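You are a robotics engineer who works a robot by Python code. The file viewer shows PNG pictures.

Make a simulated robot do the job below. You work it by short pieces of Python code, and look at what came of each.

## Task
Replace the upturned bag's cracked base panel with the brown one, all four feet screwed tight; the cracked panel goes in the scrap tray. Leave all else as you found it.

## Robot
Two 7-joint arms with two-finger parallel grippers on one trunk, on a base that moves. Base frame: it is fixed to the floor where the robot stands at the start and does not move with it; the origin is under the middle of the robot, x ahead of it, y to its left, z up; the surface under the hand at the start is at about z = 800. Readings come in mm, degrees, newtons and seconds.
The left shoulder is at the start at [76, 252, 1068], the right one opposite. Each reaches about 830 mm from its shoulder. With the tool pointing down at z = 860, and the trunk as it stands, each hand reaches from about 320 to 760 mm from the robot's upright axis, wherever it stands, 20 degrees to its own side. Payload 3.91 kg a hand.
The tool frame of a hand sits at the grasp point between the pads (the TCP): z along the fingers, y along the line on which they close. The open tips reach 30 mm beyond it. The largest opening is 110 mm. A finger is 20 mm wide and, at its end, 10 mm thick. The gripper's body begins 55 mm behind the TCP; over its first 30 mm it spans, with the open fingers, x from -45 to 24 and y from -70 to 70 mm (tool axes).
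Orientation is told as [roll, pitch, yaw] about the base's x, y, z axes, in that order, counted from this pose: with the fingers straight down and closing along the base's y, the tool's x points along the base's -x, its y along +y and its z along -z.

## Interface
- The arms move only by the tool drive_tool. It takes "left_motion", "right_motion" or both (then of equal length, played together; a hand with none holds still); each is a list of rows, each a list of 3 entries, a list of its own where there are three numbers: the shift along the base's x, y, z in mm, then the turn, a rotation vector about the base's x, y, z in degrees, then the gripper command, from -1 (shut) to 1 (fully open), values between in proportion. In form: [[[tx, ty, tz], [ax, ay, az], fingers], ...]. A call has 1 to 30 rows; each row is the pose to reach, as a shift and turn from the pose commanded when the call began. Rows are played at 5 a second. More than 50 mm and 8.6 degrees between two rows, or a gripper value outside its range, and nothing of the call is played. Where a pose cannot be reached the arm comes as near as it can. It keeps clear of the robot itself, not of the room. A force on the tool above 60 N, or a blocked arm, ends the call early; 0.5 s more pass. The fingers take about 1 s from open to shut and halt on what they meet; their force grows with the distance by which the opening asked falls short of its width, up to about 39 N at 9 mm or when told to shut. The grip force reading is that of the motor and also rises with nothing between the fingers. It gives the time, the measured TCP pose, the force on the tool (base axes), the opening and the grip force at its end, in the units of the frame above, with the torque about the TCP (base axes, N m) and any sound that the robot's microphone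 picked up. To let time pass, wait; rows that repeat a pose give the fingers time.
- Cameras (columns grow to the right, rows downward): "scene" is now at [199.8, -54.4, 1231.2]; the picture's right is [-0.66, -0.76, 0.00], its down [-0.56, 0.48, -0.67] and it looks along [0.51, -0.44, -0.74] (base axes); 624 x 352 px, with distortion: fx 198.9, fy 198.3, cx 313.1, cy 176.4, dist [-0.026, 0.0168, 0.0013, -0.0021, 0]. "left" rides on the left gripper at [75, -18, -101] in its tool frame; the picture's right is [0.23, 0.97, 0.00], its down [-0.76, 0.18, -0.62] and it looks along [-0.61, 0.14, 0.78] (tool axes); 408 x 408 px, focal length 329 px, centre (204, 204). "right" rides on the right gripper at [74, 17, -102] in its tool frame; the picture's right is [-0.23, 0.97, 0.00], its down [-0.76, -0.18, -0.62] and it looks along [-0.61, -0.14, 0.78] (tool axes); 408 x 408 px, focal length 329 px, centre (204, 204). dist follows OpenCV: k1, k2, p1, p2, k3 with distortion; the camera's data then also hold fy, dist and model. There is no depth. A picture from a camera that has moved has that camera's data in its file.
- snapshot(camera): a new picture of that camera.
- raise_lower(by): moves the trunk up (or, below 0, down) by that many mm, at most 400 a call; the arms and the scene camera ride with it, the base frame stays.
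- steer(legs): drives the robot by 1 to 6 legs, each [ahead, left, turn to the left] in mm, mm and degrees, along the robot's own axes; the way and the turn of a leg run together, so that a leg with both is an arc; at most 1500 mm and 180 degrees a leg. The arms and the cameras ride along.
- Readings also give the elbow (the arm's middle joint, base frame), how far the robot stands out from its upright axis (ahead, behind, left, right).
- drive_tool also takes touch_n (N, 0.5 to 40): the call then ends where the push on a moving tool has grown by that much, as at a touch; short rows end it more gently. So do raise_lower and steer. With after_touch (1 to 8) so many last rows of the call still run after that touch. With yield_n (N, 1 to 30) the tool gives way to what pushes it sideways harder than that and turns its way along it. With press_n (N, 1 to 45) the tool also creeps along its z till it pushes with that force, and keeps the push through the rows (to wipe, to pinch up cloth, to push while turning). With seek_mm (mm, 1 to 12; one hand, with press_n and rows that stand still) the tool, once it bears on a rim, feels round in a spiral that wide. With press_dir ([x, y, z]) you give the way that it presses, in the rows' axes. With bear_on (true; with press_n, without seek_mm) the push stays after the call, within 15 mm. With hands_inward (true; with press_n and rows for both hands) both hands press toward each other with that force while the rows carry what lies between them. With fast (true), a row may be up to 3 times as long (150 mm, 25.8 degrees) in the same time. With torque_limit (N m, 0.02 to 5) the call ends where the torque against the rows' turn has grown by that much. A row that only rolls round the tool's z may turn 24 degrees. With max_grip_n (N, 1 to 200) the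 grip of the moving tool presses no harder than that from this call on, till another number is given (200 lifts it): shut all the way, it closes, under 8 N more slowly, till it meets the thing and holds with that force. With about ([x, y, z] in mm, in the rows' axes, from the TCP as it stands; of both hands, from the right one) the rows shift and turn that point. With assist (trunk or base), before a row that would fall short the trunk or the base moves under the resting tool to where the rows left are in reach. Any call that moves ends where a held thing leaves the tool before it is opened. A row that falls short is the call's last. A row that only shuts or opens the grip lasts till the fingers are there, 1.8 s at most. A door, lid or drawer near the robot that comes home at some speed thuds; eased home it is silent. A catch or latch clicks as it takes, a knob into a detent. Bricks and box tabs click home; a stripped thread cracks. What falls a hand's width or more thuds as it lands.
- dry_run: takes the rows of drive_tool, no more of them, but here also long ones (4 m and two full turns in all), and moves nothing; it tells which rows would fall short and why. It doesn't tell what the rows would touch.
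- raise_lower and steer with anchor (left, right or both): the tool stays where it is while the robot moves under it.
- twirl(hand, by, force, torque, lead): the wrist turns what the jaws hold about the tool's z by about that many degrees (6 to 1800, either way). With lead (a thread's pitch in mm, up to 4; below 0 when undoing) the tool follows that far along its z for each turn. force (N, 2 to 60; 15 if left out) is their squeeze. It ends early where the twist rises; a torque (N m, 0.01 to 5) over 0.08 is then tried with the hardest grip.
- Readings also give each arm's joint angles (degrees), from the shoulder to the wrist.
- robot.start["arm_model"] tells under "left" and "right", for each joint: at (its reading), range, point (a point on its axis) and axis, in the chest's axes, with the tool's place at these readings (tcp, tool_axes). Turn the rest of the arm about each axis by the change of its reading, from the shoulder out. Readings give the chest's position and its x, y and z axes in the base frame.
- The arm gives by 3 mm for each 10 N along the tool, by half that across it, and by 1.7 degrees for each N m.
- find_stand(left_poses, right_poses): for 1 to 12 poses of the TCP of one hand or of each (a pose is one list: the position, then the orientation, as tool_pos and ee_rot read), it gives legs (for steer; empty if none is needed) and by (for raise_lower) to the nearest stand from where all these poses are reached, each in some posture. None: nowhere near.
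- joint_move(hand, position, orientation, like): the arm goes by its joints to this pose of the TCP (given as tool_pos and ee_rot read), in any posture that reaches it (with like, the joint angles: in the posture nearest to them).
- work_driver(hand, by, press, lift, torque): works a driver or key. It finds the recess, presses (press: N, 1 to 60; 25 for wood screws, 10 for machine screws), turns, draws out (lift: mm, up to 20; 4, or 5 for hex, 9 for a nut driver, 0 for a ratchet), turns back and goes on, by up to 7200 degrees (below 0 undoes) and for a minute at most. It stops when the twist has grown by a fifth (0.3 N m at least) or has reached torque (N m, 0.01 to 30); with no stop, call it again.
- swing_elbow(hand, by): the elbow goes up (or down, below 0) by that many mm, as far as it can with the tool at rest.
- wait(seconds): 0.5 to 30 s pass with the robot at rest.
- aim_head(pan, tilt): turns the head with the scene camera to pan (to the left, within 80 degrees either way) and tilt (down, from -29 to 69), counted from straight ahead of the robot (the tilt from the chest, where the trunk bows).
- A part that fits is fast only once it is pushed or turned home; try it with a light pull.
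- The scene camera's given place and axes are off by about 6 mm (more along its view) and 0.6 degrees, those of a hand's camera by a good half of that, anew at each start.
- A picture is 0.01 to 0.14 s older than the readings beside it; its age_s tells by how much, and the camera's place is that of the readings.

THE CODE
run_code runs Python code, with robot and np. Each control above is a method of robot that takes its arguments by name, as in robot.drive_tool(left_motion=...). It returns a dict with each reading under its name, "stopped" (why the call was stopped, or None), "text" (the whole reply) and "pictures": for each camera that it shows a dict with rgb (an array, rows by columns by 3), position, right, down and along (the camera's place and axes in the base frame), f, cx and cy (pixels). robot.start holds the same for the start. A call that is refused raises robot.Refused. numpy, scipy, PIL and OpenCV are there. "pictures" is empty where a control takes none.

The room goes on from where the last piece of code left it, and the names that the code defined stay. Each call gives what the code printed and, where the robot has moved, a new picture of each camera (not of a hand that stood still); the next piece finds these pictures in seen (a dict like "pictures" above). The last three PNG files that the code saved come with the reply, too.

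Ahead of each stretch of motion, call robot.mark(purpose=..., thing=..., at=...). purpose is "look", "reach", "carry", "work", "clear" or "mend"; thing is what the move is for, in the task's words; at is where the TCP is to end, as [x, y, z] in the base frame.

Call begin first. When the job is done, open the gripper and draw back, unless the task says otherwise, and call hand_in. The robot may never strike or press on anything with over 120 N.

Request:
begin()

```text
The code runs in /workdir/runs/start0.
time_s: 0.0
left_tool_pos: [432.5, -24.3, 1167.2]
left_ee_rot: [0.0, 0.0, 0.1]
left_wrist_force: [0.4, -0.3, 0.8]
left_torque: [-0.01, 0.0, -0.01]
left_grip_width: 110.2
left_grasp_force: 0.1
left_joint angles: [146.5, 3.5, -69.2, 78.1, 111.7, -115.2, 84.1]
left_elbow: [374.7, 245.8, 1218.2]
right_tool_pos: [321.5, -357.3, 1145.8]
right_ee_rot: [0.0, 0.0, 0.0]
right_wrist_force: [1.1, 0.6, 0.7]
right_torque: [-0.02, -0.01, 0.05]
right_grip_width: 110.0
right_grasp_force: 0.0
right_joint angles: [36.4, 118.6, 32.1, 119.0, -46.1, 103.5, -138.2]
right_elbow: [86.5, -537.6, 1243.7]
trunk travel left (down, up): [-331.0, 183.0]
robot x, y, heading: [-0.6, 5.3, -0.1]
stands out: [481.0, 310.0, 319.0, 617.0]
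chest position: [59.0, 0.5, 1079.6]
chest axes: [[0.8491, 0.0, -0.5283], [0.0, 1.0, 0.0], [0.5283, 0.0, 0.8491]]
head pan, tilt: [-40.9, 47.6]
at 0 s; pictures: scene, right, left
```

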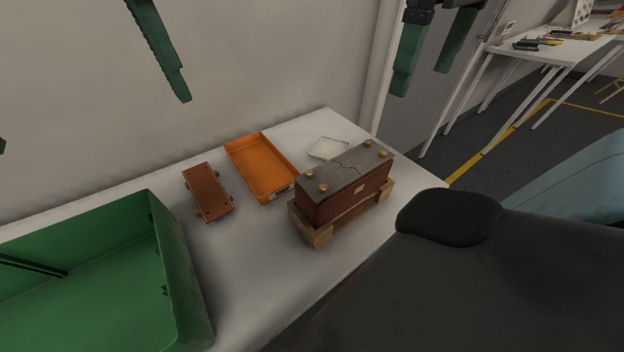

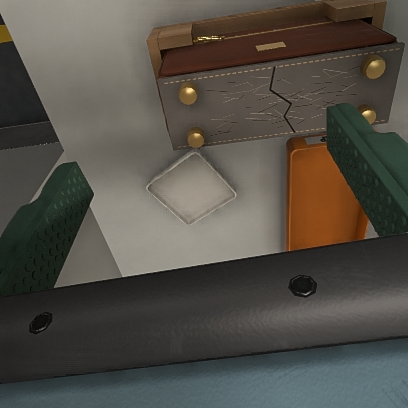

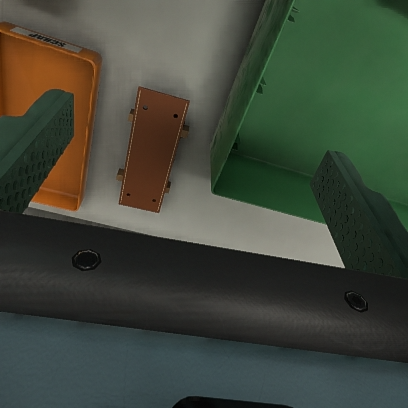

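```python
import cv2, json
from PIL import Image
S=robot.start
print({k:v for k,v in S.items() if k not in('pictures','text')})
for k,p in S['pictures'].items():
    print(k,{a:(b if a!='rgb' else b.shape) for a,b in p.items()})
def show(p,name,box=None,sc=3):
    im=p['rgb'] if isinstance(p,dict) else p
    im=np.asarray(im,dtype=np.uint8)
    if box: im=im[box[1]:box[3],box[0]:box[2]]
    im=cv2.resize(im,None,fx=sc,fy=sc,interpolation=cv2.INTER_CUBIC)
    Image.fromarray(im).save(name)
P0=S['pictures']
show(P0['scene'],'a.png',(160,100,440,270),5)
show(P0['right'],'b.png',(120,0,408,260),4)
show(P0['left'],'c.png',(0,0,260,260),4)
```

```text
{'stopped': None, 'time_s': 0.0, 'left_tool_pos': [432.5, -24.3, 1167.2], 'left_ee_rot': [0.0, 0.0, 0.1], 'left_wrist_force': [0.4, -0.3, 0.8], 'left_torque': [-0.01, 0.0, -0.01], 'left_grip_width': 110.2, 'left_grasp_force': 0.1, 'left_joint angles': [146.5, 3.5, -69.2, 78.1, 111.7, -115.2, 84.1], 'left_elbow': [374.7, 245.8, 1218.2], 'right_tool_pos': [321.5, -357.3, 1145.8], 'right_ee_rot': [0.0, 0.0, 0.0], 'right_wrist_force': [1.1, 0.6, 0.7], 'right_torque': [-0.02, -0.01, 0.05], 'right_grip_width': 110.0, 'right_grasp_force': 0.0, 'right_joint angles': [36.4, 118.6, 32.1, 119.0, -46.1, 103.5, -138.2], 'right_elbow': [86.5, -537.6, 1243.7], 'trunk travel left (down, up)': [-331.0, 183.0], 'robot x, y, heading': [-0.6, 5.3, -0.1], 'stands out': [481.0, 310.0, 319.0, 617.0], 'chest position': [59.0, 0.5, 1079.6], 'chest axes': [[0.8491, 0.0, -0.5283], [0.0, 1.0, 0.0], [0.5283, 0.0, 0.8491]], 'head pan, tilt': [-40.9, 47.6], 'arm_model': {'left': {'at': [146.46, 3.52, -69.18, 78.13, 111.68, -115.17, 84.09], 'range': [[-66.0, 170.0], [-23.0, 147.0], [-147.0, 147.0], [2.0, 144.0], [-164.0, 164.0], [-115.0, 115.0], [-172.0, 172.0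]], 'point': [[20.0, 182.0, 0.0], [20.0, 252.0, 0.0], [75.1, 258.1, 83.1], [195.6, 244.5, 284.2], [199.1, 163.5, 347.4], [168.8, -24.6, 433.1], [197.9, -24.5, 386.4]], 'axis': [[0.0, -1.0, 0.0], [-0.8335, 0.0, 0.5526], [-0.5515, -0.0615, -0.8319], [0.7911, -0.3547, -0.4983], [0.1454, 0.9004, -0.4102], [-0.8444, -0.1032, -0.5258], [-0.5286, -0.0003, 0.8489]], 'slides': [False, False, False, False, False, False, False], 'tcp': [269.2, -24.5, 271.8], 'tool_axes': [[-0.8489, -0.0002, -0.5286], [-0.0003, 1.0, 0.0001], [0.5286, 0.0003, -0.8489]]}, 'right': {'at': [36.36, 118.55, 32.12, 119.0, -46.07, 103.53, -138.19], 'range': [[-66.0, 170.0], [-23.0, 147.0], [-147.0, 147.0], [2.0, 144.0], [-164.0, 164.0], [-115.0, 115.0], [-172.0, 172.0]], 'point': [[20.0, -182.0, 0.0], [20.0, -252.0, 0.0], [-8.3, -339.7, 38.4], [-62.1, -536.7, 154.4], [-15.4, -492.4, 234.5], [87.4, -357.0, 356.0], [116.4, -357.0, 309.3]], 'axis': [[0.0, -1.0, 0.0], [-0.8053, 0.0, -0.5929], [-0.2834, -0.8784, 0.3849], [-0.8692, 0.4048, 0.2839], [0.4917, 0.6481, 0.5816], [-0.566, 0.7454, -0.3521], [0.5283, 0.0001, -0.849]], 'slides': [False, False, False, False, False, False, False], 'tcp': [187.8, -357.0, 194.6], 'tool_axes': [[-0.849, 0.0002, -0.5283], [0.0001, 1.0, 0.0002], [0.5283, 0.0001, -0.849]]}}}
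scene {'position': array([ 199.8,  -54.4, 1231.2]), 'right': array([-0.6553, -0.7554,  0.    ]), 'down': array([-0.5579,  0.484 , -0.6741]), 'along': array([ 0.5092, -0.4417, -0.7386]), 'f': 198.9, 'cx': 313.1, 'cy': 176.4, 'fy': 198.3, 'dist': array([-0.026 ,  0.0168,  0.0013, -0.0021,  0.    ]), 'model': 'radial', 'age_s': 0.038, 'rgb': (352, 624, 3)}
right {'position': array([ 247.5, -338.7, 1247.9]), 'right': array([ 0.2269,  0.9739, -0.0011]), 'down': array([ 0.762 , -0.1768,  0.6229]), 'along': array([ 0.6065, -0.1422, -0.7822]), 'f': 329.4, 'cx': 204.0, 'cy': 204.0, 'age_s': 0.054, 'rgb': (408, 408, 3)}
left {'position': array([ 356.8,  -42.7, 1268.6]), 'right': array([-2.257e-01,  9.742e-01, -2.000e-04]), 'down': array([0.7618, 0.1766, 0.6233]), 'along': array([ 0.6072,  0.1405, -0.782 ]), 'f': 329.4, 'cx': 204.0, 'cy': 204.0, 'age_s': 0.028, 'rgb': (408, 408, 3)}
at 0 s; pictures: a.png, b.png, c.png
```

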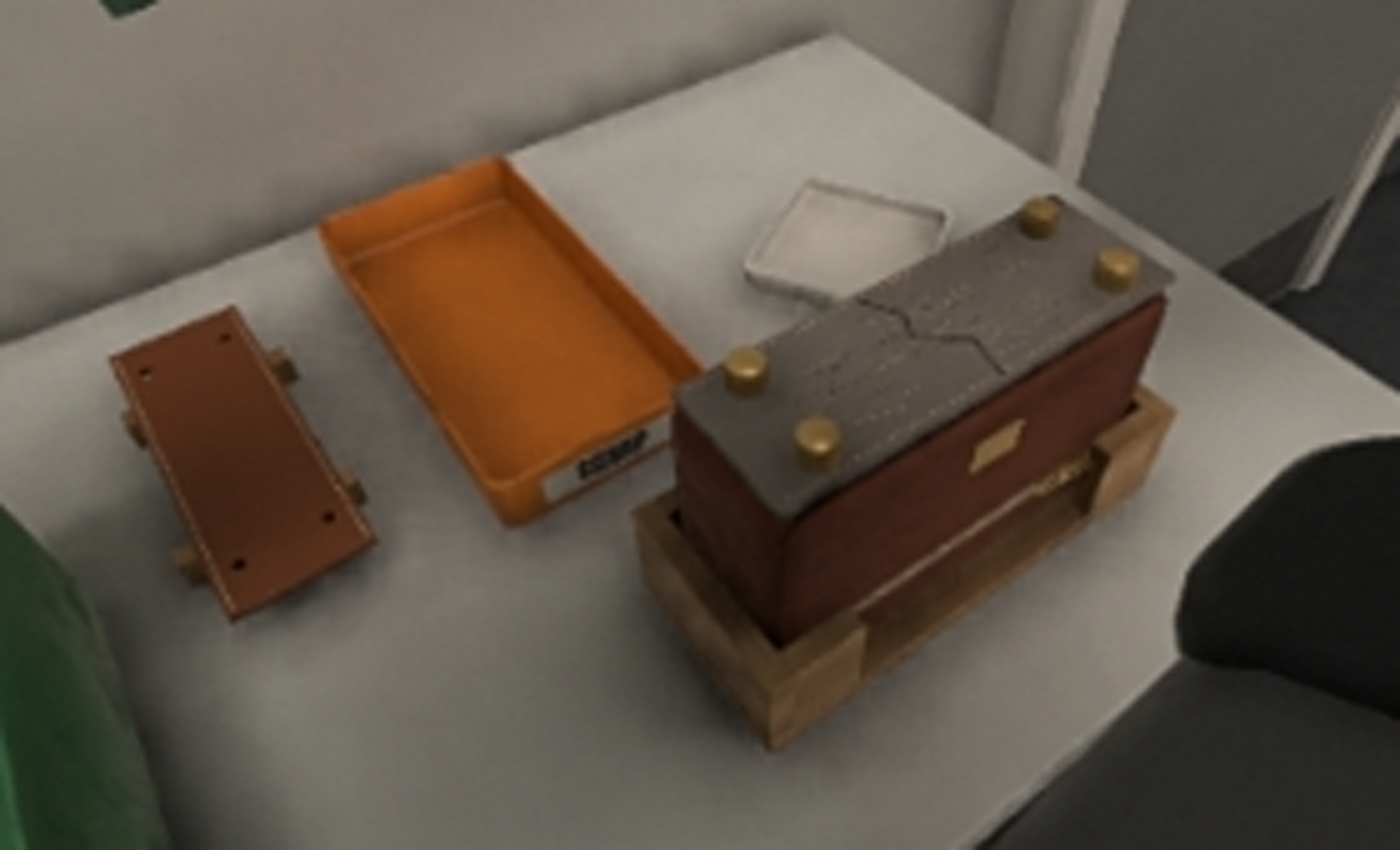

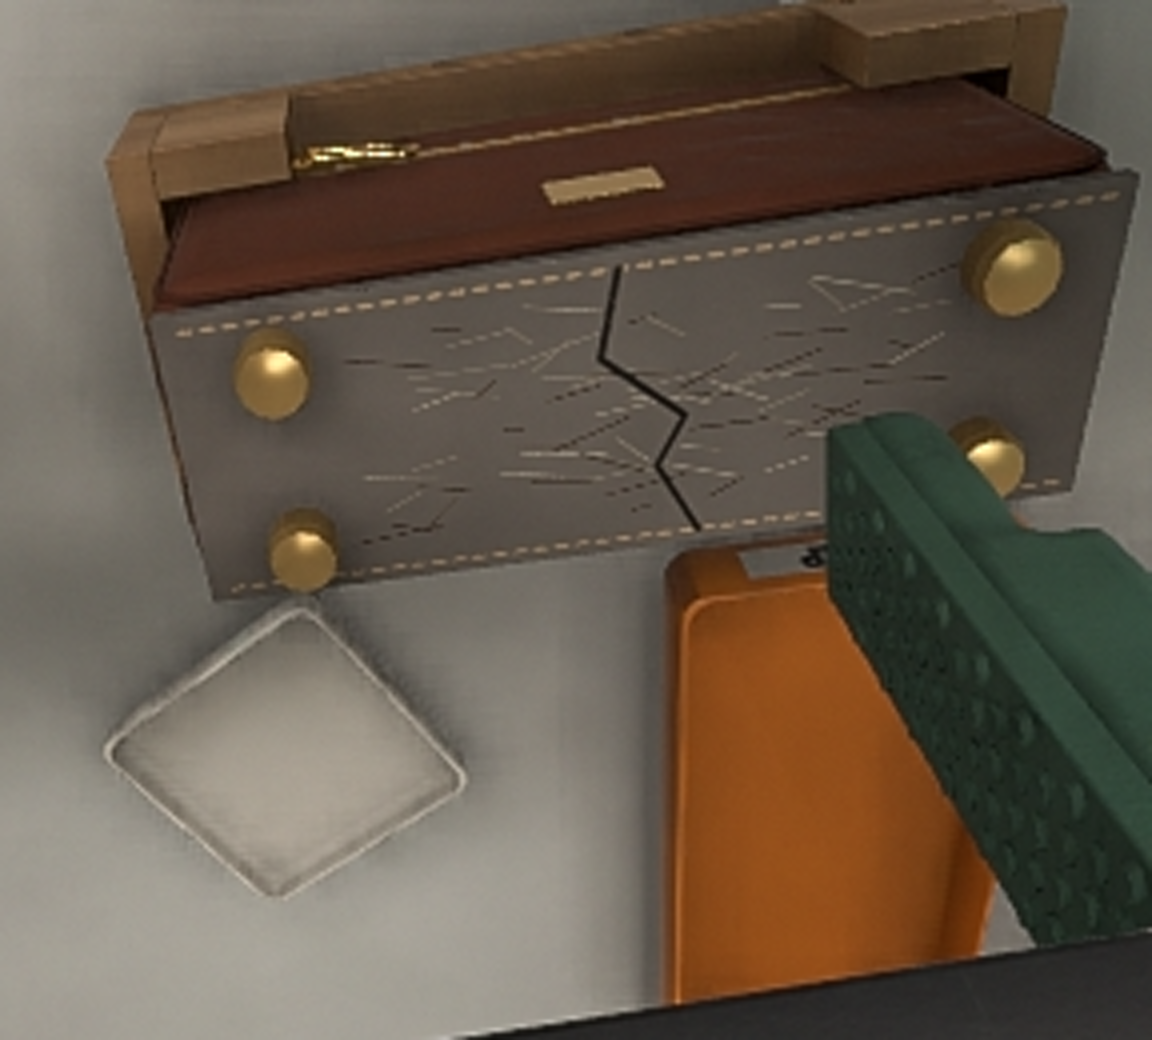

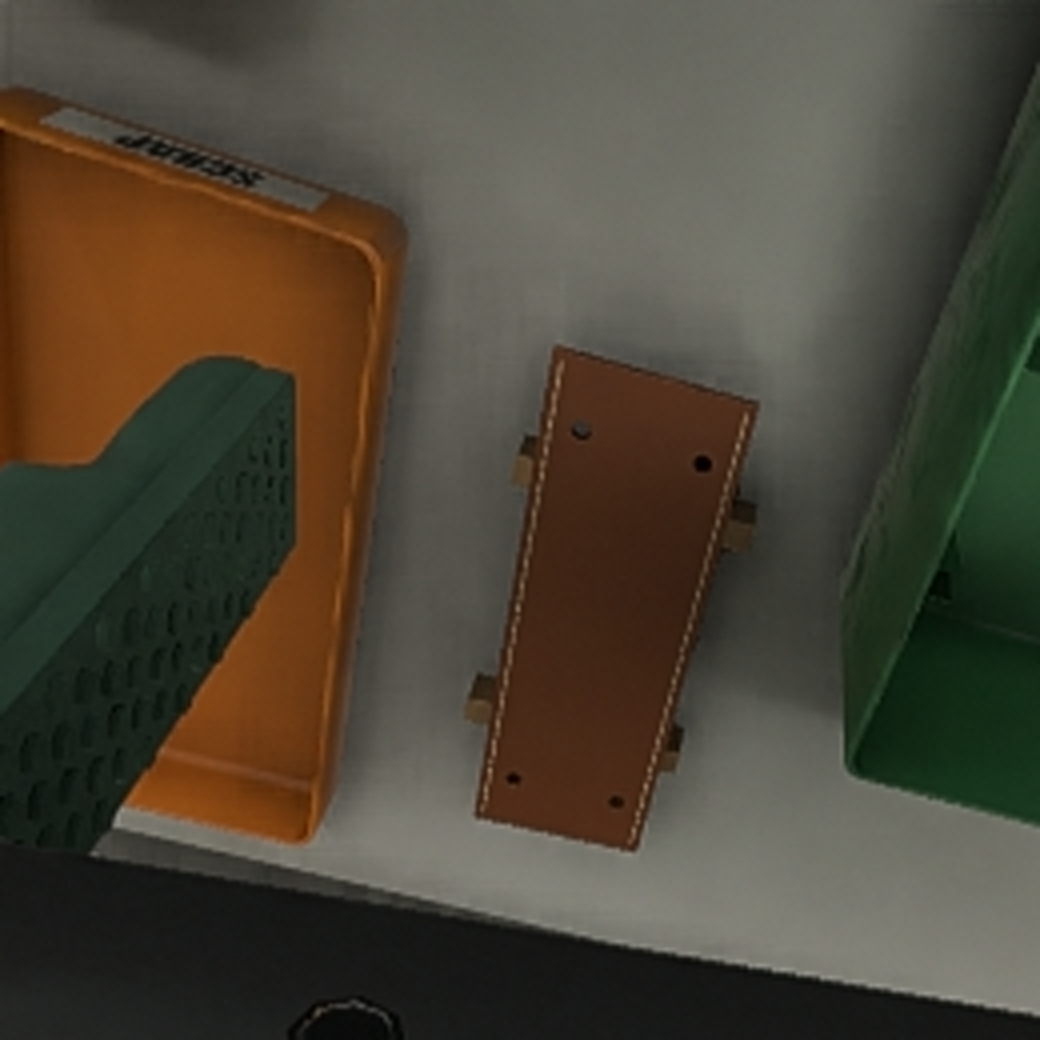

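```python
np.set_printoptions(precision=2,suppress=True,linewidth=160)
def ray(p,u,v):
    if 'dist' in p and p.get('dist') is not None:
        K=np.array([[p['f'],0,p['cx']],[0,p.get('fy',p['f']),p['cy']],[0,0,1.]])
        x,y=cv2.undistortPoints(np.array([[[u,v]]],float),K,np.array(p['dist'],float))[0,0]
    else:
        x,y=(u-p['cx'])/p['f'],(v-p['cy'])/p['f']
    d=np.array(p['along'])+x*np.array(p['right'])+y*np.array(p['down'])
    return np.array(p['position'],float),d/np.linalg.norm(d)
def atz(p,u,v,z):
    o,d=ray(p,u,v); return o+d*(z-o[2])/d[2]
def tri(obs):
    A=np.zeros((3,3));b=np.zeros(3);rs=[ray(*o) for o in obs]
    for o,d in rs:
        M=np.eye(3)-np.outer(d,d);A+=M;b+=M@o
    X=np.linalg.solve(A,b)
    return X,[float(np.linalg.norm(np.cross(X-o,d))) for o,d in rs]
def proj(p,X):
    q=np.array(X,float)-p['position']
    x,y,z=q@p['right'],q@p['down'],q@p['along']
    x/=z;y/=z
    if p.get('dist') is not None:
        k1,k2,p1,p2,k3=p['dist'];r2=x*x+y*y;s=1+k1*r2+k2*r2*r2+k3*r2**3
        x,y=x*s+2*p1*x*y+p2*(r2+2*x*x),y*s+p1*(r2+2*y*y)+2*p2*x*y
    return np.array([p['cx']+p['f']*x,p['cy']+p.get('fy',p['f'])*y])
def uv(x,y,box,sc): return (box[0]+(x+.5)/sc-.5,box[1]+(y+.5)/sc-.5)
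s=lambda x,y:(P0['scene'],)+uv(x,y,(160,100),5)
r=lambda x,y:(P0['right'],)+uv(x,y,(120,0),4)
l=lambda x,y:(P0['left'],)+uv(x,y,(0,0),4)
for n,o in dict(A=[s(816,437),r(1017,270)],B=[s(745,365),r(990,462)],C=[s(1117,263),r(272,380)],D=[s(1040,212),r(303,555)],
  c1=[s(787,518),r(1138,175)],c2=[s(675,390),r(1070,490)],c3=[s(1177,277),r(150,320)],c4=[s(1060,194),r(216,601)],
  d1=[s(745,265),r(466,782)],d2=[s(812,180),r(275,899)],d3=[s(951,210),r(104,750)],
  b1=[s(233,622),l(759,403)],b2=[s(377,541),l(556,346)],b3=[s(233,305),l(476,817)],b4=[s(108,358),l(637,851)],
  h1=[s(238,565),l(703,464)],h2=[s(328,517),l(581,430)],h3=[s(224,338),l(513,778)],h4=[s(145,372),l(616,802)],
  t1=[s(505,487),l(385,255)],t2=[s(320,225),l(312,840)]).items():
    print(n,*tri(o))
```

```text
A [ 361.28 -216.63  953.73] [1.0747856210809321, 1.0747856210808595]
B [ 404.47 -219.64  955.07] [0.988263591605293, 0.9882635916052832]
C [ 347.12 -377.92  955.28] [1.562262657034999, 1.5622626570351077]
D [ 391.14 -381.71  954.68] [1.4123450433466185, 1.412345043346548]
c1 [ 348.73 -189.88  943.98] [2.9130539440798984, 2.913053944079936]
c2 [ 420.51 -196.52  945.29] [2.0322589476638644, 2.032258947663793]
c3 [ 330.67 -402.78  944.49] [2.2281607761941498, 2.2281607761940605]
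c4 [ 399.74 -407.52  948.74] [3.1199877586670812, 3.119987758667006]
d1 [ 577.4  -361.96  812.63] [1.0768524045889831, 1.0768524045889534]
d2 [ 616.35 -454.37  816.06] [3.4224251819735403, 3.422425181973563]
d3 [ 525.95 -500.71  816.56] [0.8244042250090412, 0.8244042250091986]
b1 [526.93 -20.77 826.96] [3.1270058629126334, 3.127005862912639]
b2 [521.5  -89.91 831.11] [3.2984414017804435, 3.29844140178045]
b3 [ 721.69 -100.4   838.54] [3.898588600901084, 3.8985886009010953]
b4 [726.79 -32.07 836.62] [4.166103092654613, 4.166103092654601]
h1 [550.2  -35.04 832.92] [3.8038538317983654, 3.8038538317983495]
h2 [546.61 -78.05 835.04] [3.4149472129664566, 3.4149472129664677]
h3 [697.18 -86.61 839.23] [4.315045377254308, 4.31504537725431]
h4 [702.23 -44.2  836.72] [4.320917319466537, 4.320917319466546]
t1 [ 502.97 -147.46  838.43] [0.22320311321117167, 0.22320311321115271]
t2 [ 734.76 -163.61  855.37] [2.3428538134209322, 2.3428538134211174]
at 0 s; pictures: none, as the robot has not moved
```

```python
from scipy.spatial.transform import Rotation as Rot
R0=np.diag([-1.,1,-1])
def Rtool(rot): return Rot.from_euler('xyz',rot,degrees=True).as_matrix()@R0
def overlay(p,pts,name,box=None,sc=3):
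    im=np.asarray(p['rgb'],np.uint8)
    if box is None: box=(0,0,im.shape[1],im.shape[0])
    im=cv2.resize(im[box[1]:box[3],box[0]:box[2]],None,fx=sc,fy=sc,interpolation=cv2.INTER_CUBIC).copy()
    for X in pts:
        u,v=proj(p,X);c=(int(round((u-box[0]+.5)*sc-.5)),int(round((v-box[1]+.5)*sc-.5)))
        cv2.drawMarker(im,c,(255,0,255),cv2.MARKER_CROSS,9,1)
    Image.fromarray(im).save(name)
T=np.array(S['right_tool_pos']);R=Rtool(S['right_ee_rot'])
p=P0['right']
print(R.T@(p['position']-T),R.T@p['right'],R.T@p['down'],R.T@p['along'])
overlay(p,[T+R@np.array([x,y,z]) for x in(-10,10) for y in(-55,55) for z in (30,0)]+[T+R@np.array([10,y,30]) for y in(-65,65)],'a.png',None,3)
for tgt,yaw in [([361,-217,976],0),([347,-378,976],0),([550,-430,835],0),([625,-60,860],0),([620,-225,850],0),([375,-300,972],86),([375,-300,972],-94)]:
    d=np.array(tgt)-T
    print(tgt,yaw,robot.dry_run(right_motion=[[d.tolist(),[0,0,yaw],0]])['text'])
```

```text
[  74.    18.6 -102.1] [-0.23  0.97  0.  ] [-0.76 -0.18 -0.62] [-0.61 -0.14  0.78]
[361, -217, 976] 0 every row is in reach
[347, -378, 976] 0 every row is in reach
[550, -430, 835] 0 every row is in reach
[625, -60, 860] 0 right hand would fall short: row 1 (row 1: joint 2 at its end (1 is at the shoulder); short by 155.0 mm and 0.0 degrees; another posture of the arm reaches the last pose; with assist the robot looks for a place from which the rows are in reach)
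[620, -225, 850] 0 right hand would fall short: row 1 (row 1: joint 2 at its end (1 is at the shoulder); short by 3.0 mm and 0.0 degrees; another posture of the arm reaches the last pose; with assist the robot looks for a place from which the rows are in reach)
[375, -300, 972] 86 right hand would fall short: row 1 (row 1: joint 6, 7 at its end (1 is at the shoulder); short by 62.0 mm and 28.0 degrees; another posture of the arm reaches the last pose; with assist the robot looks for a place from which the rows are in reach)
[375, -300, 972] -94 every row is in reach
at 0 s; pictures: scene, a.png
```

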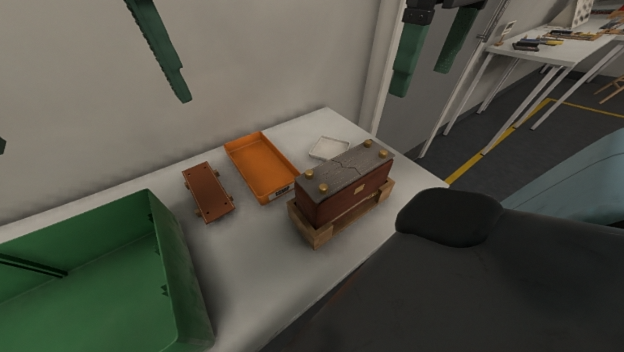

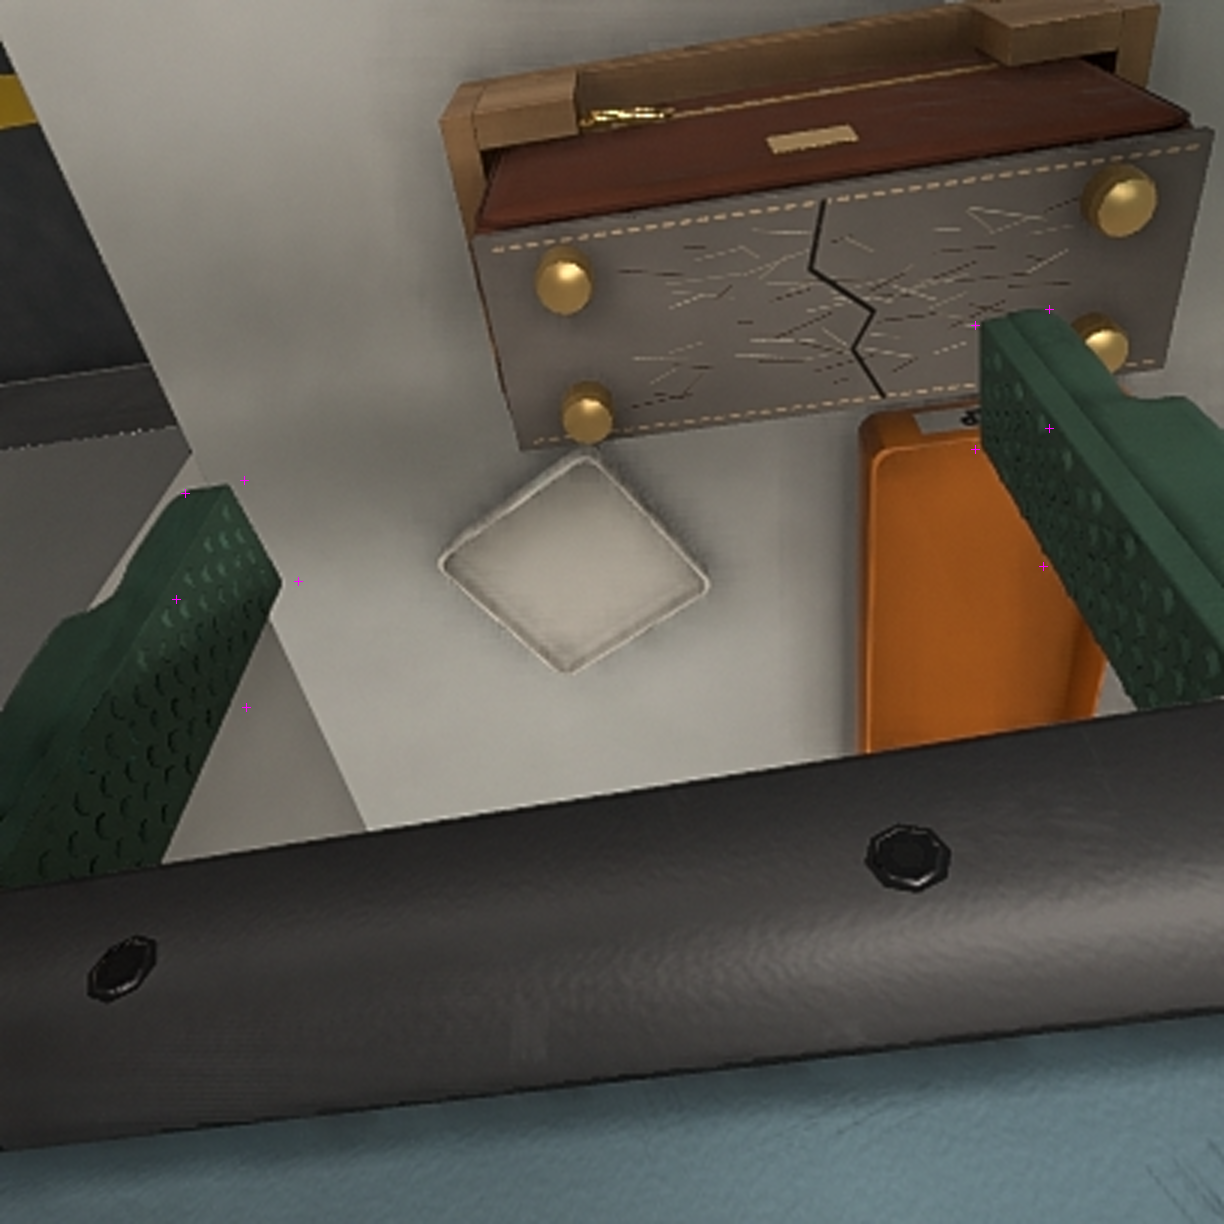

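```python
from scipy.optimize import least_squares
AM=S['arm_model']
def fk(hand,q,st):
    m=AM[hand];Rm=np.eye(3);t=np.zeros(3);pts=[]
    for i in range(7):
        a=np.array(m['axis'][i]);a=a/np.linalg.norm(a);pt=np.array(m['point'][i])
        pts.append(Rm@pt+t)
        Ri=Rot.from_rotvec(a*np.radians(q[i]-m['at'][i])).as_matrix()
        t=Rm@(pt-Ri@pt)+t;Rm=Rm@Ri
    C=np.array(st['chest axes']).T;c=np.array(st['chest position'])
    return C@(Rm@np.array(m['tcp'])+t)+c, C@Rm@np.array(m['tool_axes']).T,[C@x+c for x in pts]
print(fk('right',S['right_joint angles'],S))
def iks(hand,pos,yaw,st,n=40,seed=0):
    rg=np.array(AM[hand]['range']);rng=np.random.default_rng(seed);out=[]
    Rt=Rtool([0,0,yaw])
    def f(q):
        P,Rr,_=fk(hand,q,st);return np.r_[P-pos,200*Rot.from_matrix(Rt.T@Rr).as_rotvec()]
    for i in range(n):
        r_=least_squares(f,rng.uniform(rg[:,0],rg[:,1]),bounds=(rg[:,0],rg[:,1]),max_nfev=60)
        if r_.cost<.5: out.append((r_.x,fk(hand,r_.x,st)[2][3]))
    return out
for hand,pos,yaw in [('right',[625,-60,860],-3),('right',[375,-300,972],-95),('right',[361,-217,976],-5),('left',[625,-60,860],-3),('left',[375,-300,972],-95)]:
    print(hand,pos,yaw)
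    for q,e in sorted(iks(hand,pos,yaw,S,14),key=lambda a:a[1][2]): print('  ',q.round(),e.round())
TL=np.array(S['left_tool_pos'])
for tgt,yaw in [([625,-60,860],-3),([620,-225,850],0),([375,-300,972],85),([375,-300,972],-95)]:
    print(tgt,yaw,robot.dry_run(left_motion=[[(np.array(tgt)-TL).tolist(),[0,0,yaw],0]])['text'])
print(robot.find_stand(right_poses=[[625,-60,860,0,0,-3],[375,-300,972,0,0,-95],[620,-225,835,0,0,-3]]))
print(robot.find_stand(left_poses=[[625,-60,860,0,0,-3],[375,-300,972,0,0,-95]]))
```

```text
(array([ 321.35, -356.5 , 1145.81]), array([[-1.,  0.,  0.],
       [ 0.,  1., -0.],
       [-0., -0., -1.]]), [array([  75.98, -181.5 , 1069.03]), array([  75.98, -251.5 , 1069.03]), array([  72.2 , -339.16, 1116.66]), array([  87.71, -536.05, 1243.76]), array([ 169.67, -491.74, 1287.09]), array([ 321.16, -356.33, 1335.89]), array([ 321.17, -356.38, 1280.92])])
right [625, -60, 860] -3
   [113.   9. -76.  61.  76. -96.  53.] [ 406. -276. 1023.]
   [113.   9. -77.  61.  77. -96.  53.] [ 406. -277. 1026.]
   [ 118.   10.  -87.   61.  -94.   91. -126.] [ 408. -280. 1049.]
   [ 144.   -2. -143.   61.  142.  -62.   41.] [ 392. -221. 1173.]
   [ 146.   -4. -147.   61.  147.  -60.   39.] [ 389. -211. 1179.]
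right [375, -300, 972] -95
   [110.  67. -57. 132. -78. 109. -20.] [ 228. -549. 1054.]
   [114.  68. -62. 132. -78. 107. -20.] [ 224. -551. 1063.]
   [-55. 110. 106. 132. -76. 103. -21.] [ 217. -554. 1085.]
   [ 148.   70. -100.  132.  106.  -95.  157.] [ 204. -555. 1127.]
   [-11. 113.  56. 132. -71.  87. -26.] [ 192. -548. 1170.]
   [ -2. 116.  45. 132. -68.  82. -28.] [ 185. -541. 1194.]
   [ 15. 131.  21. 132. -59.  65. -36.] [ 167. -497. 1276.]
   [ 18. 136.  16. 132. -56.  60. -40.] [ 163. -477. 1299.]
   [ 21. 145.   9. 132. -47.  52. -48.] [ 159. -436. 1335.]
right [361, -217, 976] -5
   [ 111.   51.  -56.  135.  103. -113.   89.] [ 304. -494. 1042.]
   [126.  55. -73. 135. -74. 103. -93.] [ 289. -508. 1091.]
   [ 156.   55. -108.  135.  -68.   85.  -99.] [ 258. -507. 1183.]
   [ -11.  129.   58.  135.  -65.   77. -103.] [ 242. -496. 1225.]
   [-10. 129.  57. 135. 115. -76.  77.] [ 241. -495. 1228.]
   [  7. 141.  36. 135. 125. -60.  67.] [ 210. -448. 1304.]
   [  12.  147.   30.  135.  -50.   54. -118.] [ 198. -423. 1329.]
left [625, -60, 860] -3
   [ 113.  -16.  -67.   32. -116.   96. -138.] [ 387.  136. 1033.]
   [119. -14. -87.  32.  86. -89.  43.] [ 391.  141. 1055.]
   [ 131.  -18. -130.   32.  132.  -77.   39.] [ 384.  126. 1099.]
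left [375, -300, 972] -95
[625, -60, 860] -3 every row is in reach
[620, -225, 850] 0 left hand would fall short: row 1 (row 1: the arm would meet the robot's body; short by 242.0 mm and 0.0 degrees; no clear posture reaches the last pose from here; it does with the base 141.0 mm ahead and -141.0 to the left; with assist the robot looks for a place from which the rows are in reach)
[375, -300, 972] 85 left hand would fall short: row 1 (row 1: the arm would meet the robot's body; short by 211.0 mm and 52.0 degrees; no clear posture reaches the last pose from here; it does with the base 0.0 mm ahead and -200.0 to the left; with assist the robot looks for a place from which the rows are in reach)
[375, -300, 972] -95 left hand would fall short: row 1 (row 1: the arm would meet the robot's body; short by 215.0 mm and 59.0 degrees; no clear posture reaches the last pose from here; it does with the base 0.0 mm ahead and -200.0 to the left; with assist the robot looks for a place from which the rows are in reach)
{'stopped': None, 'text': 'legs: [[0.0, 0.0, 15.0]]\nby: 0.0', 'legs': [[0.0, 0.0, 15.0]], 'by': 0.0, 'pictures': {}}
{'stopped': None, 'text': 'legs: [[75.0, -75.0, 0.0], [0.0, 0.0, -15.0]]\nby: 0.0', 'legs': [[75.0, -75.0, 0.0], [0.0, 0.0, -15.0]], 'by': 0.0, 'pictures': {}}
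at 0 s; pictures: scene
```

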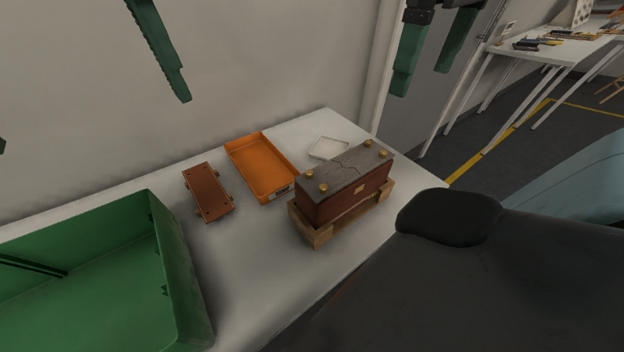

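```python
def ik(hand,pos,yaw,st,q0,ez=None):
    rg=np.array(AM[hand]['range']);Rt=Rtool([0,0,yaw])
    def f(q):
        P,Rr,pts=fk(hand,q,st);e=[0.05*(pts[3][2]-ez)] if ez else []
        return np.r_[P-pos,200*Rot.from_matrix(Rt.T@Rr).as_rotvec(),e,1e-3*(q-q0)]
    r_=least_squares(f,np.clip(q0,rg[:,0]+1,rg[:,1]-1),bounds=(rg[:,0],rg[:,1]))
    return r_.x,fk(hand,r_.x,st)[2][3],r_.cost
q0=np.array([140,55,-90,135,-70,95,-95.])
for pos,yaw in [([361,-217,1020],-5),([361,-217,976],-5),([404,-220,976],-5),([347,-378,1020],-5),([347,-378,976],-5),([391,-382,976],-5),([550,-430,835],-5),([375,-300,972],-95),([620,-225,835],-3),([625,-60,860],-3),([625,-60,1000],-3)]:
    q,e,c=ik('right',np.array(pos),yaw,S,q0,1140);print(pos,yaw,q.round(),e.round(),round(c,2))
qa=np.array(S['right_joint angles']);qb=ik('right',np.array([361,-217,1020]),-5,S,q0,1170)[0]
for t in np.linspace(0,1,9):
    P,Rr,pts=fk('right',qa+(qb-qa)*t,S);print(P.round(),Rr[:,2],pts[3].round())
```

```text
[361, -217, 1020] -5 [140.  55. -80. 131. -66. 101. -95.] [ 280. -506. 1140.] 0.0
[361, -217, 976] -5 [142.  56. -91. 135. -71.  93. -96.] [ 273. -512. 1140.] 0.0
[404, -220, 976] -5 [ 141.   54.  -93.  126.  -74.   93. -103.] [ 284. -503. 1140.] 0.0
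[347, -378, 1020] -5 [ 170.   82. -112.  129.  -69.  106. -127.] [ 132. -578. 1115.] 0.81
[347, -378, 976] -5 [ 170.   85. -120.  132.  -75.  101. -127.] [ 124. -581. 1100.] 1.99
[391, -382, 976] -5 [ 170.   78. -124.  124.  -75.   96. -131.] [ 151. -572. 1127.] 0.21
[550, -430, 835] -5 [ 147.   54. -137.   86.  -72.   66. -153.] [ 275. -510. 1140.] 0.0
[375, -300, 972] -95 [ 155.   70. -108.  132.  -73.   92.  -24.] [ 200. -553. 1140.] 0.0
[620, -225, 835] -3 [ 139.   26. -129.   74.  -65.   66. -139.] [ 377. -377. 1140.] 0.0
[625, -60, 860] -3 [ 137.    5. -125.   61.  -59.   70. -131.] [ 402. -254. 1140.] 0.01
[625, -60, 1000] -3 [ 134.    8.  -90.   56.  -81.   99. -128.] [ 402. -268. 1140.] 0.0
[ 321. -356. 1146.] [ 0. -0. -1.] [  88. -536. 1244.]
[ 314. -387. 1122.] [ 0.03  0.12 -0.99] [  63. -560. 1197.]
[ 316. -394. 1092.] [ 0.05  0.24 -0.97] [  61. -576. 1147.]
[ 327. -380. 1065.] [ 0.04  0.34 -0.94] [  81. -584. 1104.]
[ 342. -349. 1045.] [ 0.01  0.4  -0.92] [ 117. -583. 1076.]
[ 354. -307. 1034.] [-0.03  0.39 -0.92] [ 163. -574. 1068.]
[ 360. -266. 1028.] [-0.06  0.32 -0.95] [ 209. -558. 1083.]
[ 361. -233. 1024.] [-0.05  0.19 -0.98] [ 245. -535. 1119.]
[ 361. -217. 1020.] [-0. -0. -1.] [ 265. -508. 1170.]
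at 0 s; pictures: none, as the robot has not moved
```

```python
ST=dict(S);LOG=[]
def G(w): return float(np.clip(w/55.-1,-1,1))
curw=[110.]
def upd(r_,tag=''):
    ST.update({k:v for k,v in r_.items() if k!='pictures'})
    if r_.get('pictures') and 'right' in r_['pictures']:
        LOG.append((tag,r_['pictures']['right'],np.array(ST['right_tool_pos']),np.array(ST['right_ee_rot']),ST['right_grip_width']))
    print(tag,'t',ST['time_s'],'pos',ST['right_tool_pos'],'rot',ST['right_ee_rot'],'F',ST['right_wrist_force'],'M',ST['right_torque'],'w',ST['right_grip_width'],'g',ST['right_grasp_force'],'stop',r_['stopped'],'log',len(LOG)-1)
    return r_
def snap(tag=''):
    r_=robot.snapshot(camera='right');p=r_['pictures']['right']
    LOG.append((tag,p,np.array(ST['right_tool_pos']),np.array(ST['right_ee_rot']),ST['right_grip_width']));return p
def rows_for(wps,yaw=None,w=None,step=38,blend=25,rot=None,wspan=(0,1),rspan=(0,1),minrows=2):
    p0=np.array(ST['right_tool_pos']);pts=[p0]+[np.array(x,float) for x in wps]
    poly=[pts[0]]
    for i in range(1,len(pts)-1):
        a,b,c=pts[i-1],pts[i],pts[i+1];la,lc=np.linalg.norm(a-b),np.linalg.norm(c-b)
        A=b+(a-b)/la*min(blend,la*.5);C=b+(c-b)/lc*min(blend,lc*.5)
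        poly+=[(1-t)**2*A+2*t*(1-t)*b+t*t*C for t in np.linspace(0,1,9)]
    poly.append(pts[-1]);poly=np.array(poly)
    sl=np.r_[0,np.cumsum(np.linalg.norm(np.diff(poly,axis=0),axis=1)+1e-9)]
    if rot is None and yaw is not None: rot=[0,0,yaw]
    rv=np.zeros(3) if rot is None else Rot.from_matrix(Rtool(rot)@Rtool(ST['right_ee_rot']).T).as_rotvec(degrees=True)
    n=int(min(30,max(minrows,np.ceil(sl[-1]*1.5/step),np.ceil(np.linalg.norm(rv)*1.5/8./(rspan[1]-rspan[0])))))
    w0=curw[0];w1=w0 if w is None else w;rows=[]
    for k in range(1,n+1):
        t=k/n;f=t*t*(3-2*t)
        P=np.array([np.interp(f*sl[-1],sl,poly[:,j]) for j in range(3)])
        fw=np.clip((f-wspan[0])/(wspan[1]-wspan[0]),0,1);fr=np.clip((f-rspan[0])/(rspan[1]-rspan[0]),0,1)
        rows.append([(P-p0).tolist(),(rv*fr).tolist(),G(w0+(w1-w0)*fw)])
    return rows
def go(wps,yaw=None,w=None,tag='',step=38,blend=25,rot=None,wspan=(0,1),rspan=(0,1),minrows=2,**kw):
    rows=rows_for(wps,yaw,w,step,blend,rot,wspan,rspan,minrows)
    r_=robot.drive_tool(right_motion=rows,**kw)
    if w is not None: curw[0]=w
    return upd(r_,tag)
LOG.append(('start',P0['right'],np.array(S['right_tool_pos']),np.array(S['right_ee_rot']),110.))
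robot.mark(purpose='reach',thing='first foot of the bag',at=[347,-378,977])
r_=go([[347,-378,1040],[347,-378,1004]],yaw=-5,w=40,tag='overC')
print(r_['text'])
show(LOG[-1][1],'a.png',None,3)
```

```text
overC t 1.6 pos [347.3, -377.4, 1003.2] rot [-0.1, 0.1, -5.1] F [-0.3, -0.1, 0.0] M [-0.02, 0.01, -0.02] w 40.5 g 0.1 stop None log 0
time_s: 1.6
left_tool_pos: [432.5, -24.2, 1167.3]
left_ee_rot: [0.0, 0.0, 0.1]
left_wrist_force: [0.0, 0.1, -0.1]
left_torque: [0.01, -0.01, 0.0]
left_grip_width: 110.2
left_grasp_force: 0.1
left_joint angles: [146.5, 3.5, -69.2, 78.1, 111.7, -115.2, 84.1]
left_elbow: [375.8, 243.5, 1216.1]
right_tool_pos: [347.3, -377.4, 1003.2]
right_ee_rot: [-0.1, 0.1, -5.1]
right_wrist_force: [-0.3, -0.1, 0.0]
right_torque: [-0.02, 0.01, -0.02]
right_grip_width: 40.5
right_grasp_force: 0.1
right_joint angles: [29.6, 105.8, 20.0, 130.5, -66.8, 92.8, -130.8]
right_elbow: [107.6, -567.8, 1165.1]
right joints allow a turn about the tool's z of: [330.0, -40.0]
trunk travel left (down, up): [-331.0, 183.0]
robot x, y, heading: [-0.6, 5.3, -0.1]
stands out: [481.0, 310.0, 319.0, 647.0]
chest position: [59.1, 0.5, 1079.6]
chest axes: [[0.8491, 0.0, -0.5283], [0.0, 1.0, 0.0], [0.5283, 0.0, 0.8491]]
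head pan, tilt: [-40.9, 47.6]
at 2 s; pictures: scene, right, a.png
```

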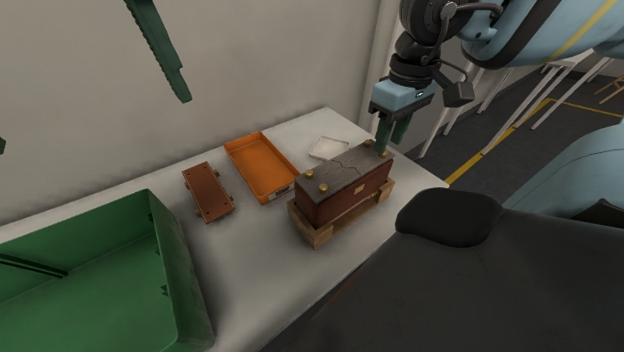

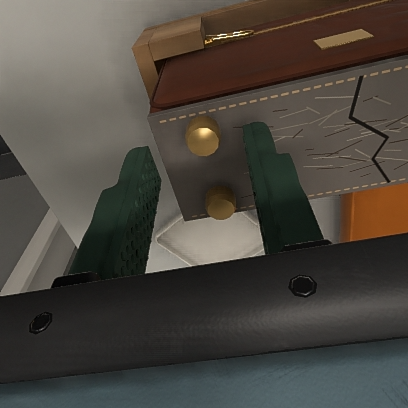

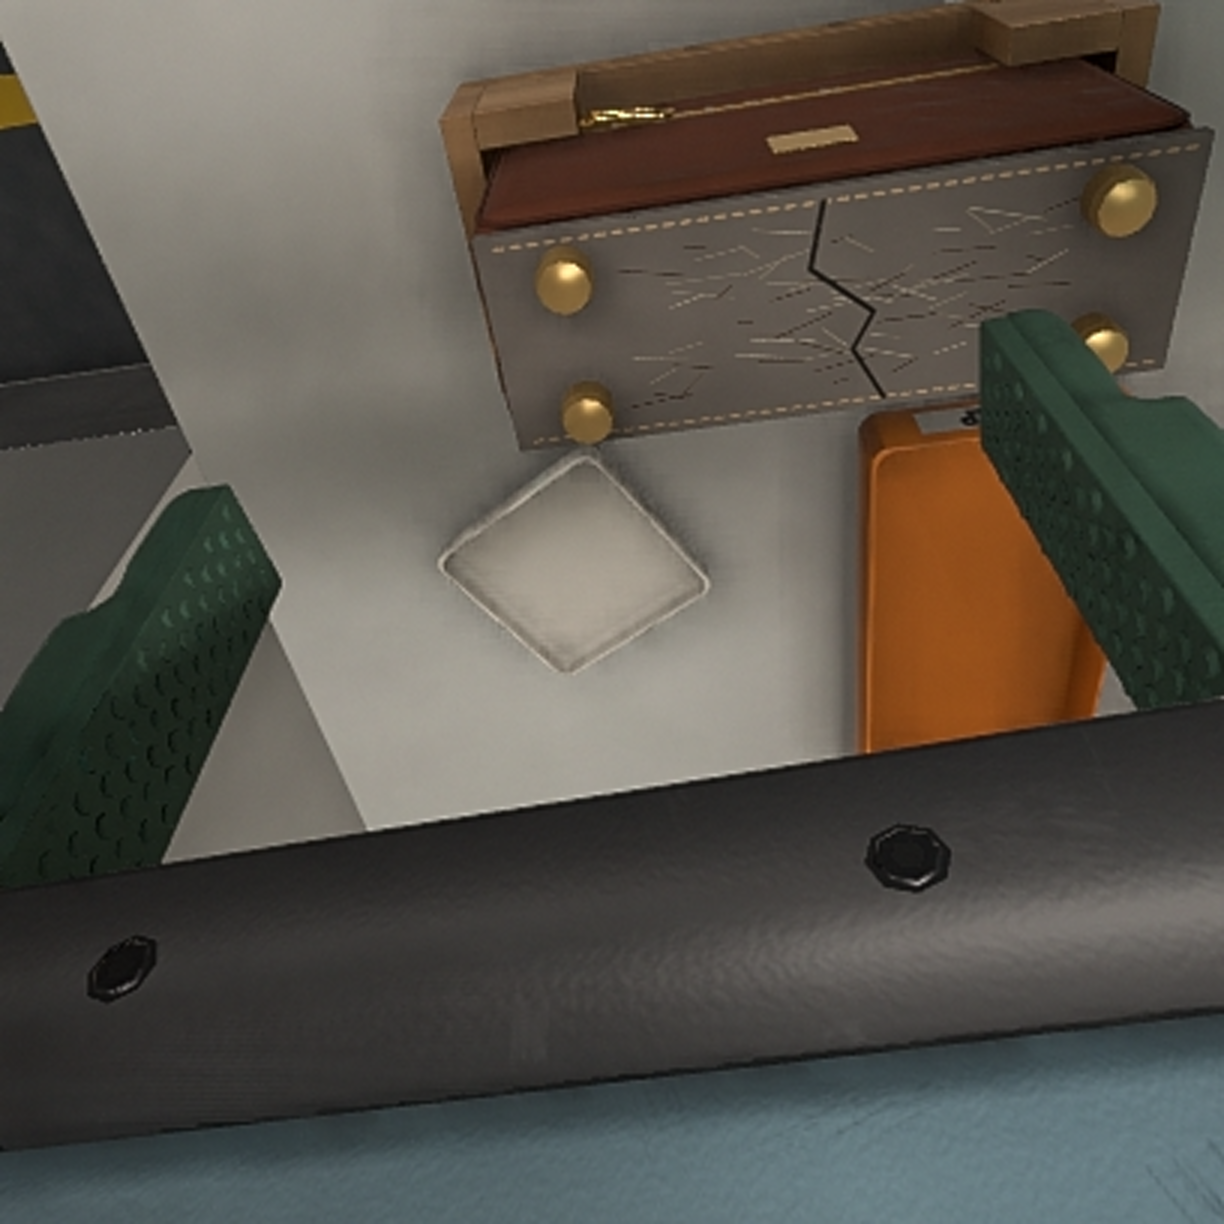

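```python
def snap(tag='',n=3):
    ims=[]
    for i in range(n):
        r_=robot.snapshot(camera='right');p=dict(r_['pictures']['right']);ims.append(np.asarray(p['rgb'],float))
    p['rgb']=np.mean(ims,0).round().astype(np.uint8)
    p['T']=np.array(ST['right_tool_pos']);p['rot']=np.array(ST['right_ee_rot']);p['w']=ST['right_grip_width']
    PICS[tag]=p;return p
PICS={}
p=dict(P0['right']);p['T']=np.array(S['right_tool_pos']);p['rot']=np.array(S['right_ee_rot']);p['w']=110.;PICS['start']=p
p=snap('overC')
print(robot.snapshot(camera='right')['text'])
R=Rtool(p['rot']);print(R.T@(p['position']-p['T']),np.array([R.T@p['right'],R.T@p['down'],R.T@p['along']]).round(4).tolist())
def show(p,name,box=None,sc=3,gam=1.):
    im=p['rgb'] if isinstance(p,dict) else p
    im=np.asarray(im,dtype=np.uint8)
    if box: im=im[box[1]:box[3],box[0]:box[2]]
    im=cv2.resize(im,None,fx=sc,fy=sc,interpolation=cv2.INTER_CUBIC)
    im=(255*(im/255.)**gam).astype(np.uint8)
    Image.fromarray(im).save(name)
show(p,'a.png',(110,80,290,240),7,.7)
show(PICS['start'],'b.png',(140,60,240,160),10,.7)
```

```text
taken
[  74.65   18.68 -101.7 ] [[-0.2278, 0.9737, 0.002], [-0.7607, -0.1767, -0.6247], [-0.6079, -0.1438, 0.7809]]
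at 2 s; pictures: a.png, b.png
```

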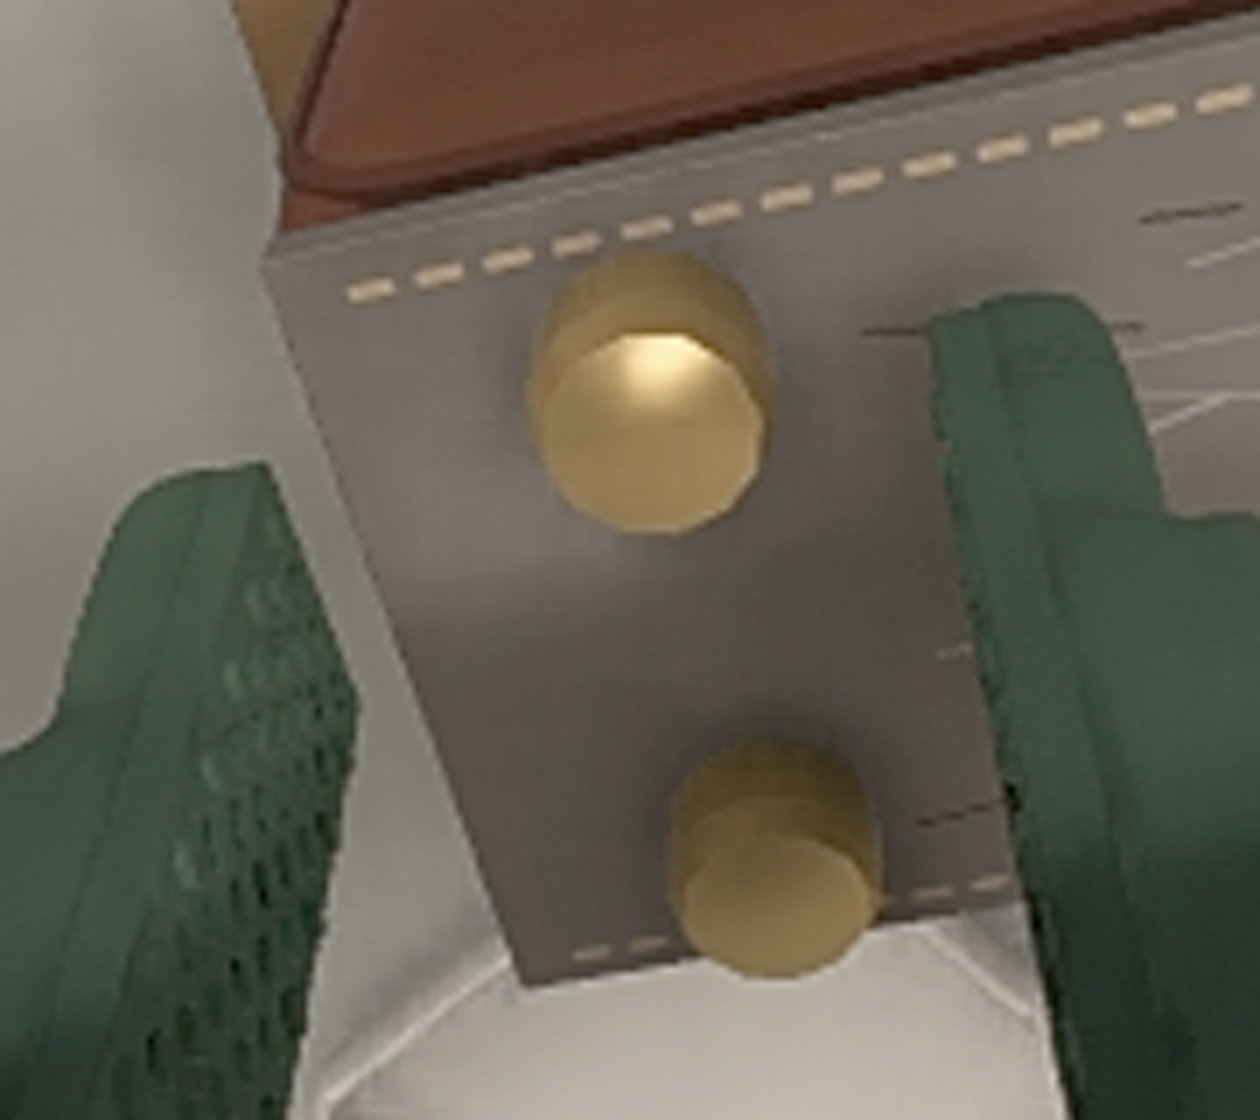

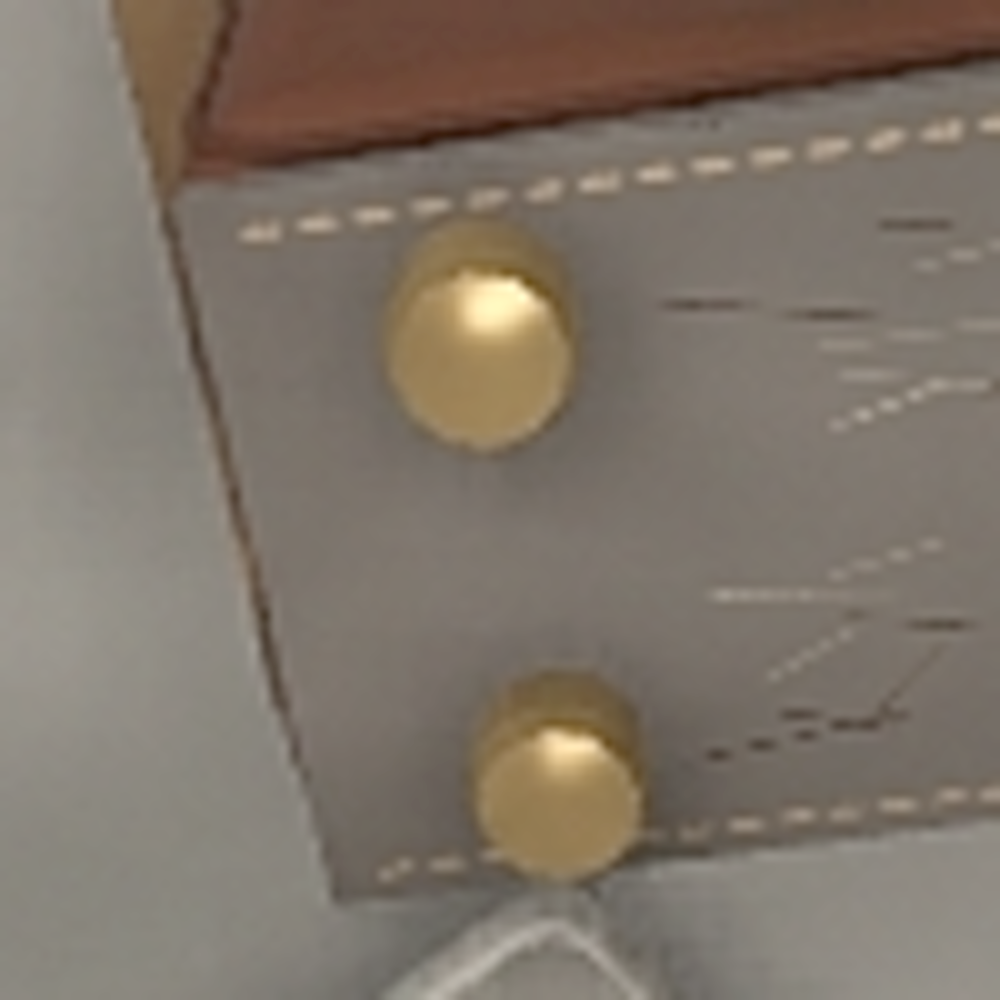

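```python
def multi(items,name,sc=8,gam=.7):
    ims=[]
    for p,box in items:
        im=np.asarray(p['rgb'],np.uint8)[box[1]:box[3],box[0]:box[2]]
        ims.append(cv2.resize(im,None,fx=sc,fy=sc,interpolation=cv2.INTER_CUBIC))
    Image.fromarray((255*(np.hstack(ims)/255.)**gam).astype(np.uint8)).save(name)
multi([(PICS['start'],(50,150,110,210)),(PICS['start'],(310,95,370,155))],'a.png',10)
multi([(PICS['start'],(250,40,320,160)),(PICS['overC'],(335,70,405,190))],'b.png',8)
```

```text
at 2 s; pictures: a.png, b.png
```

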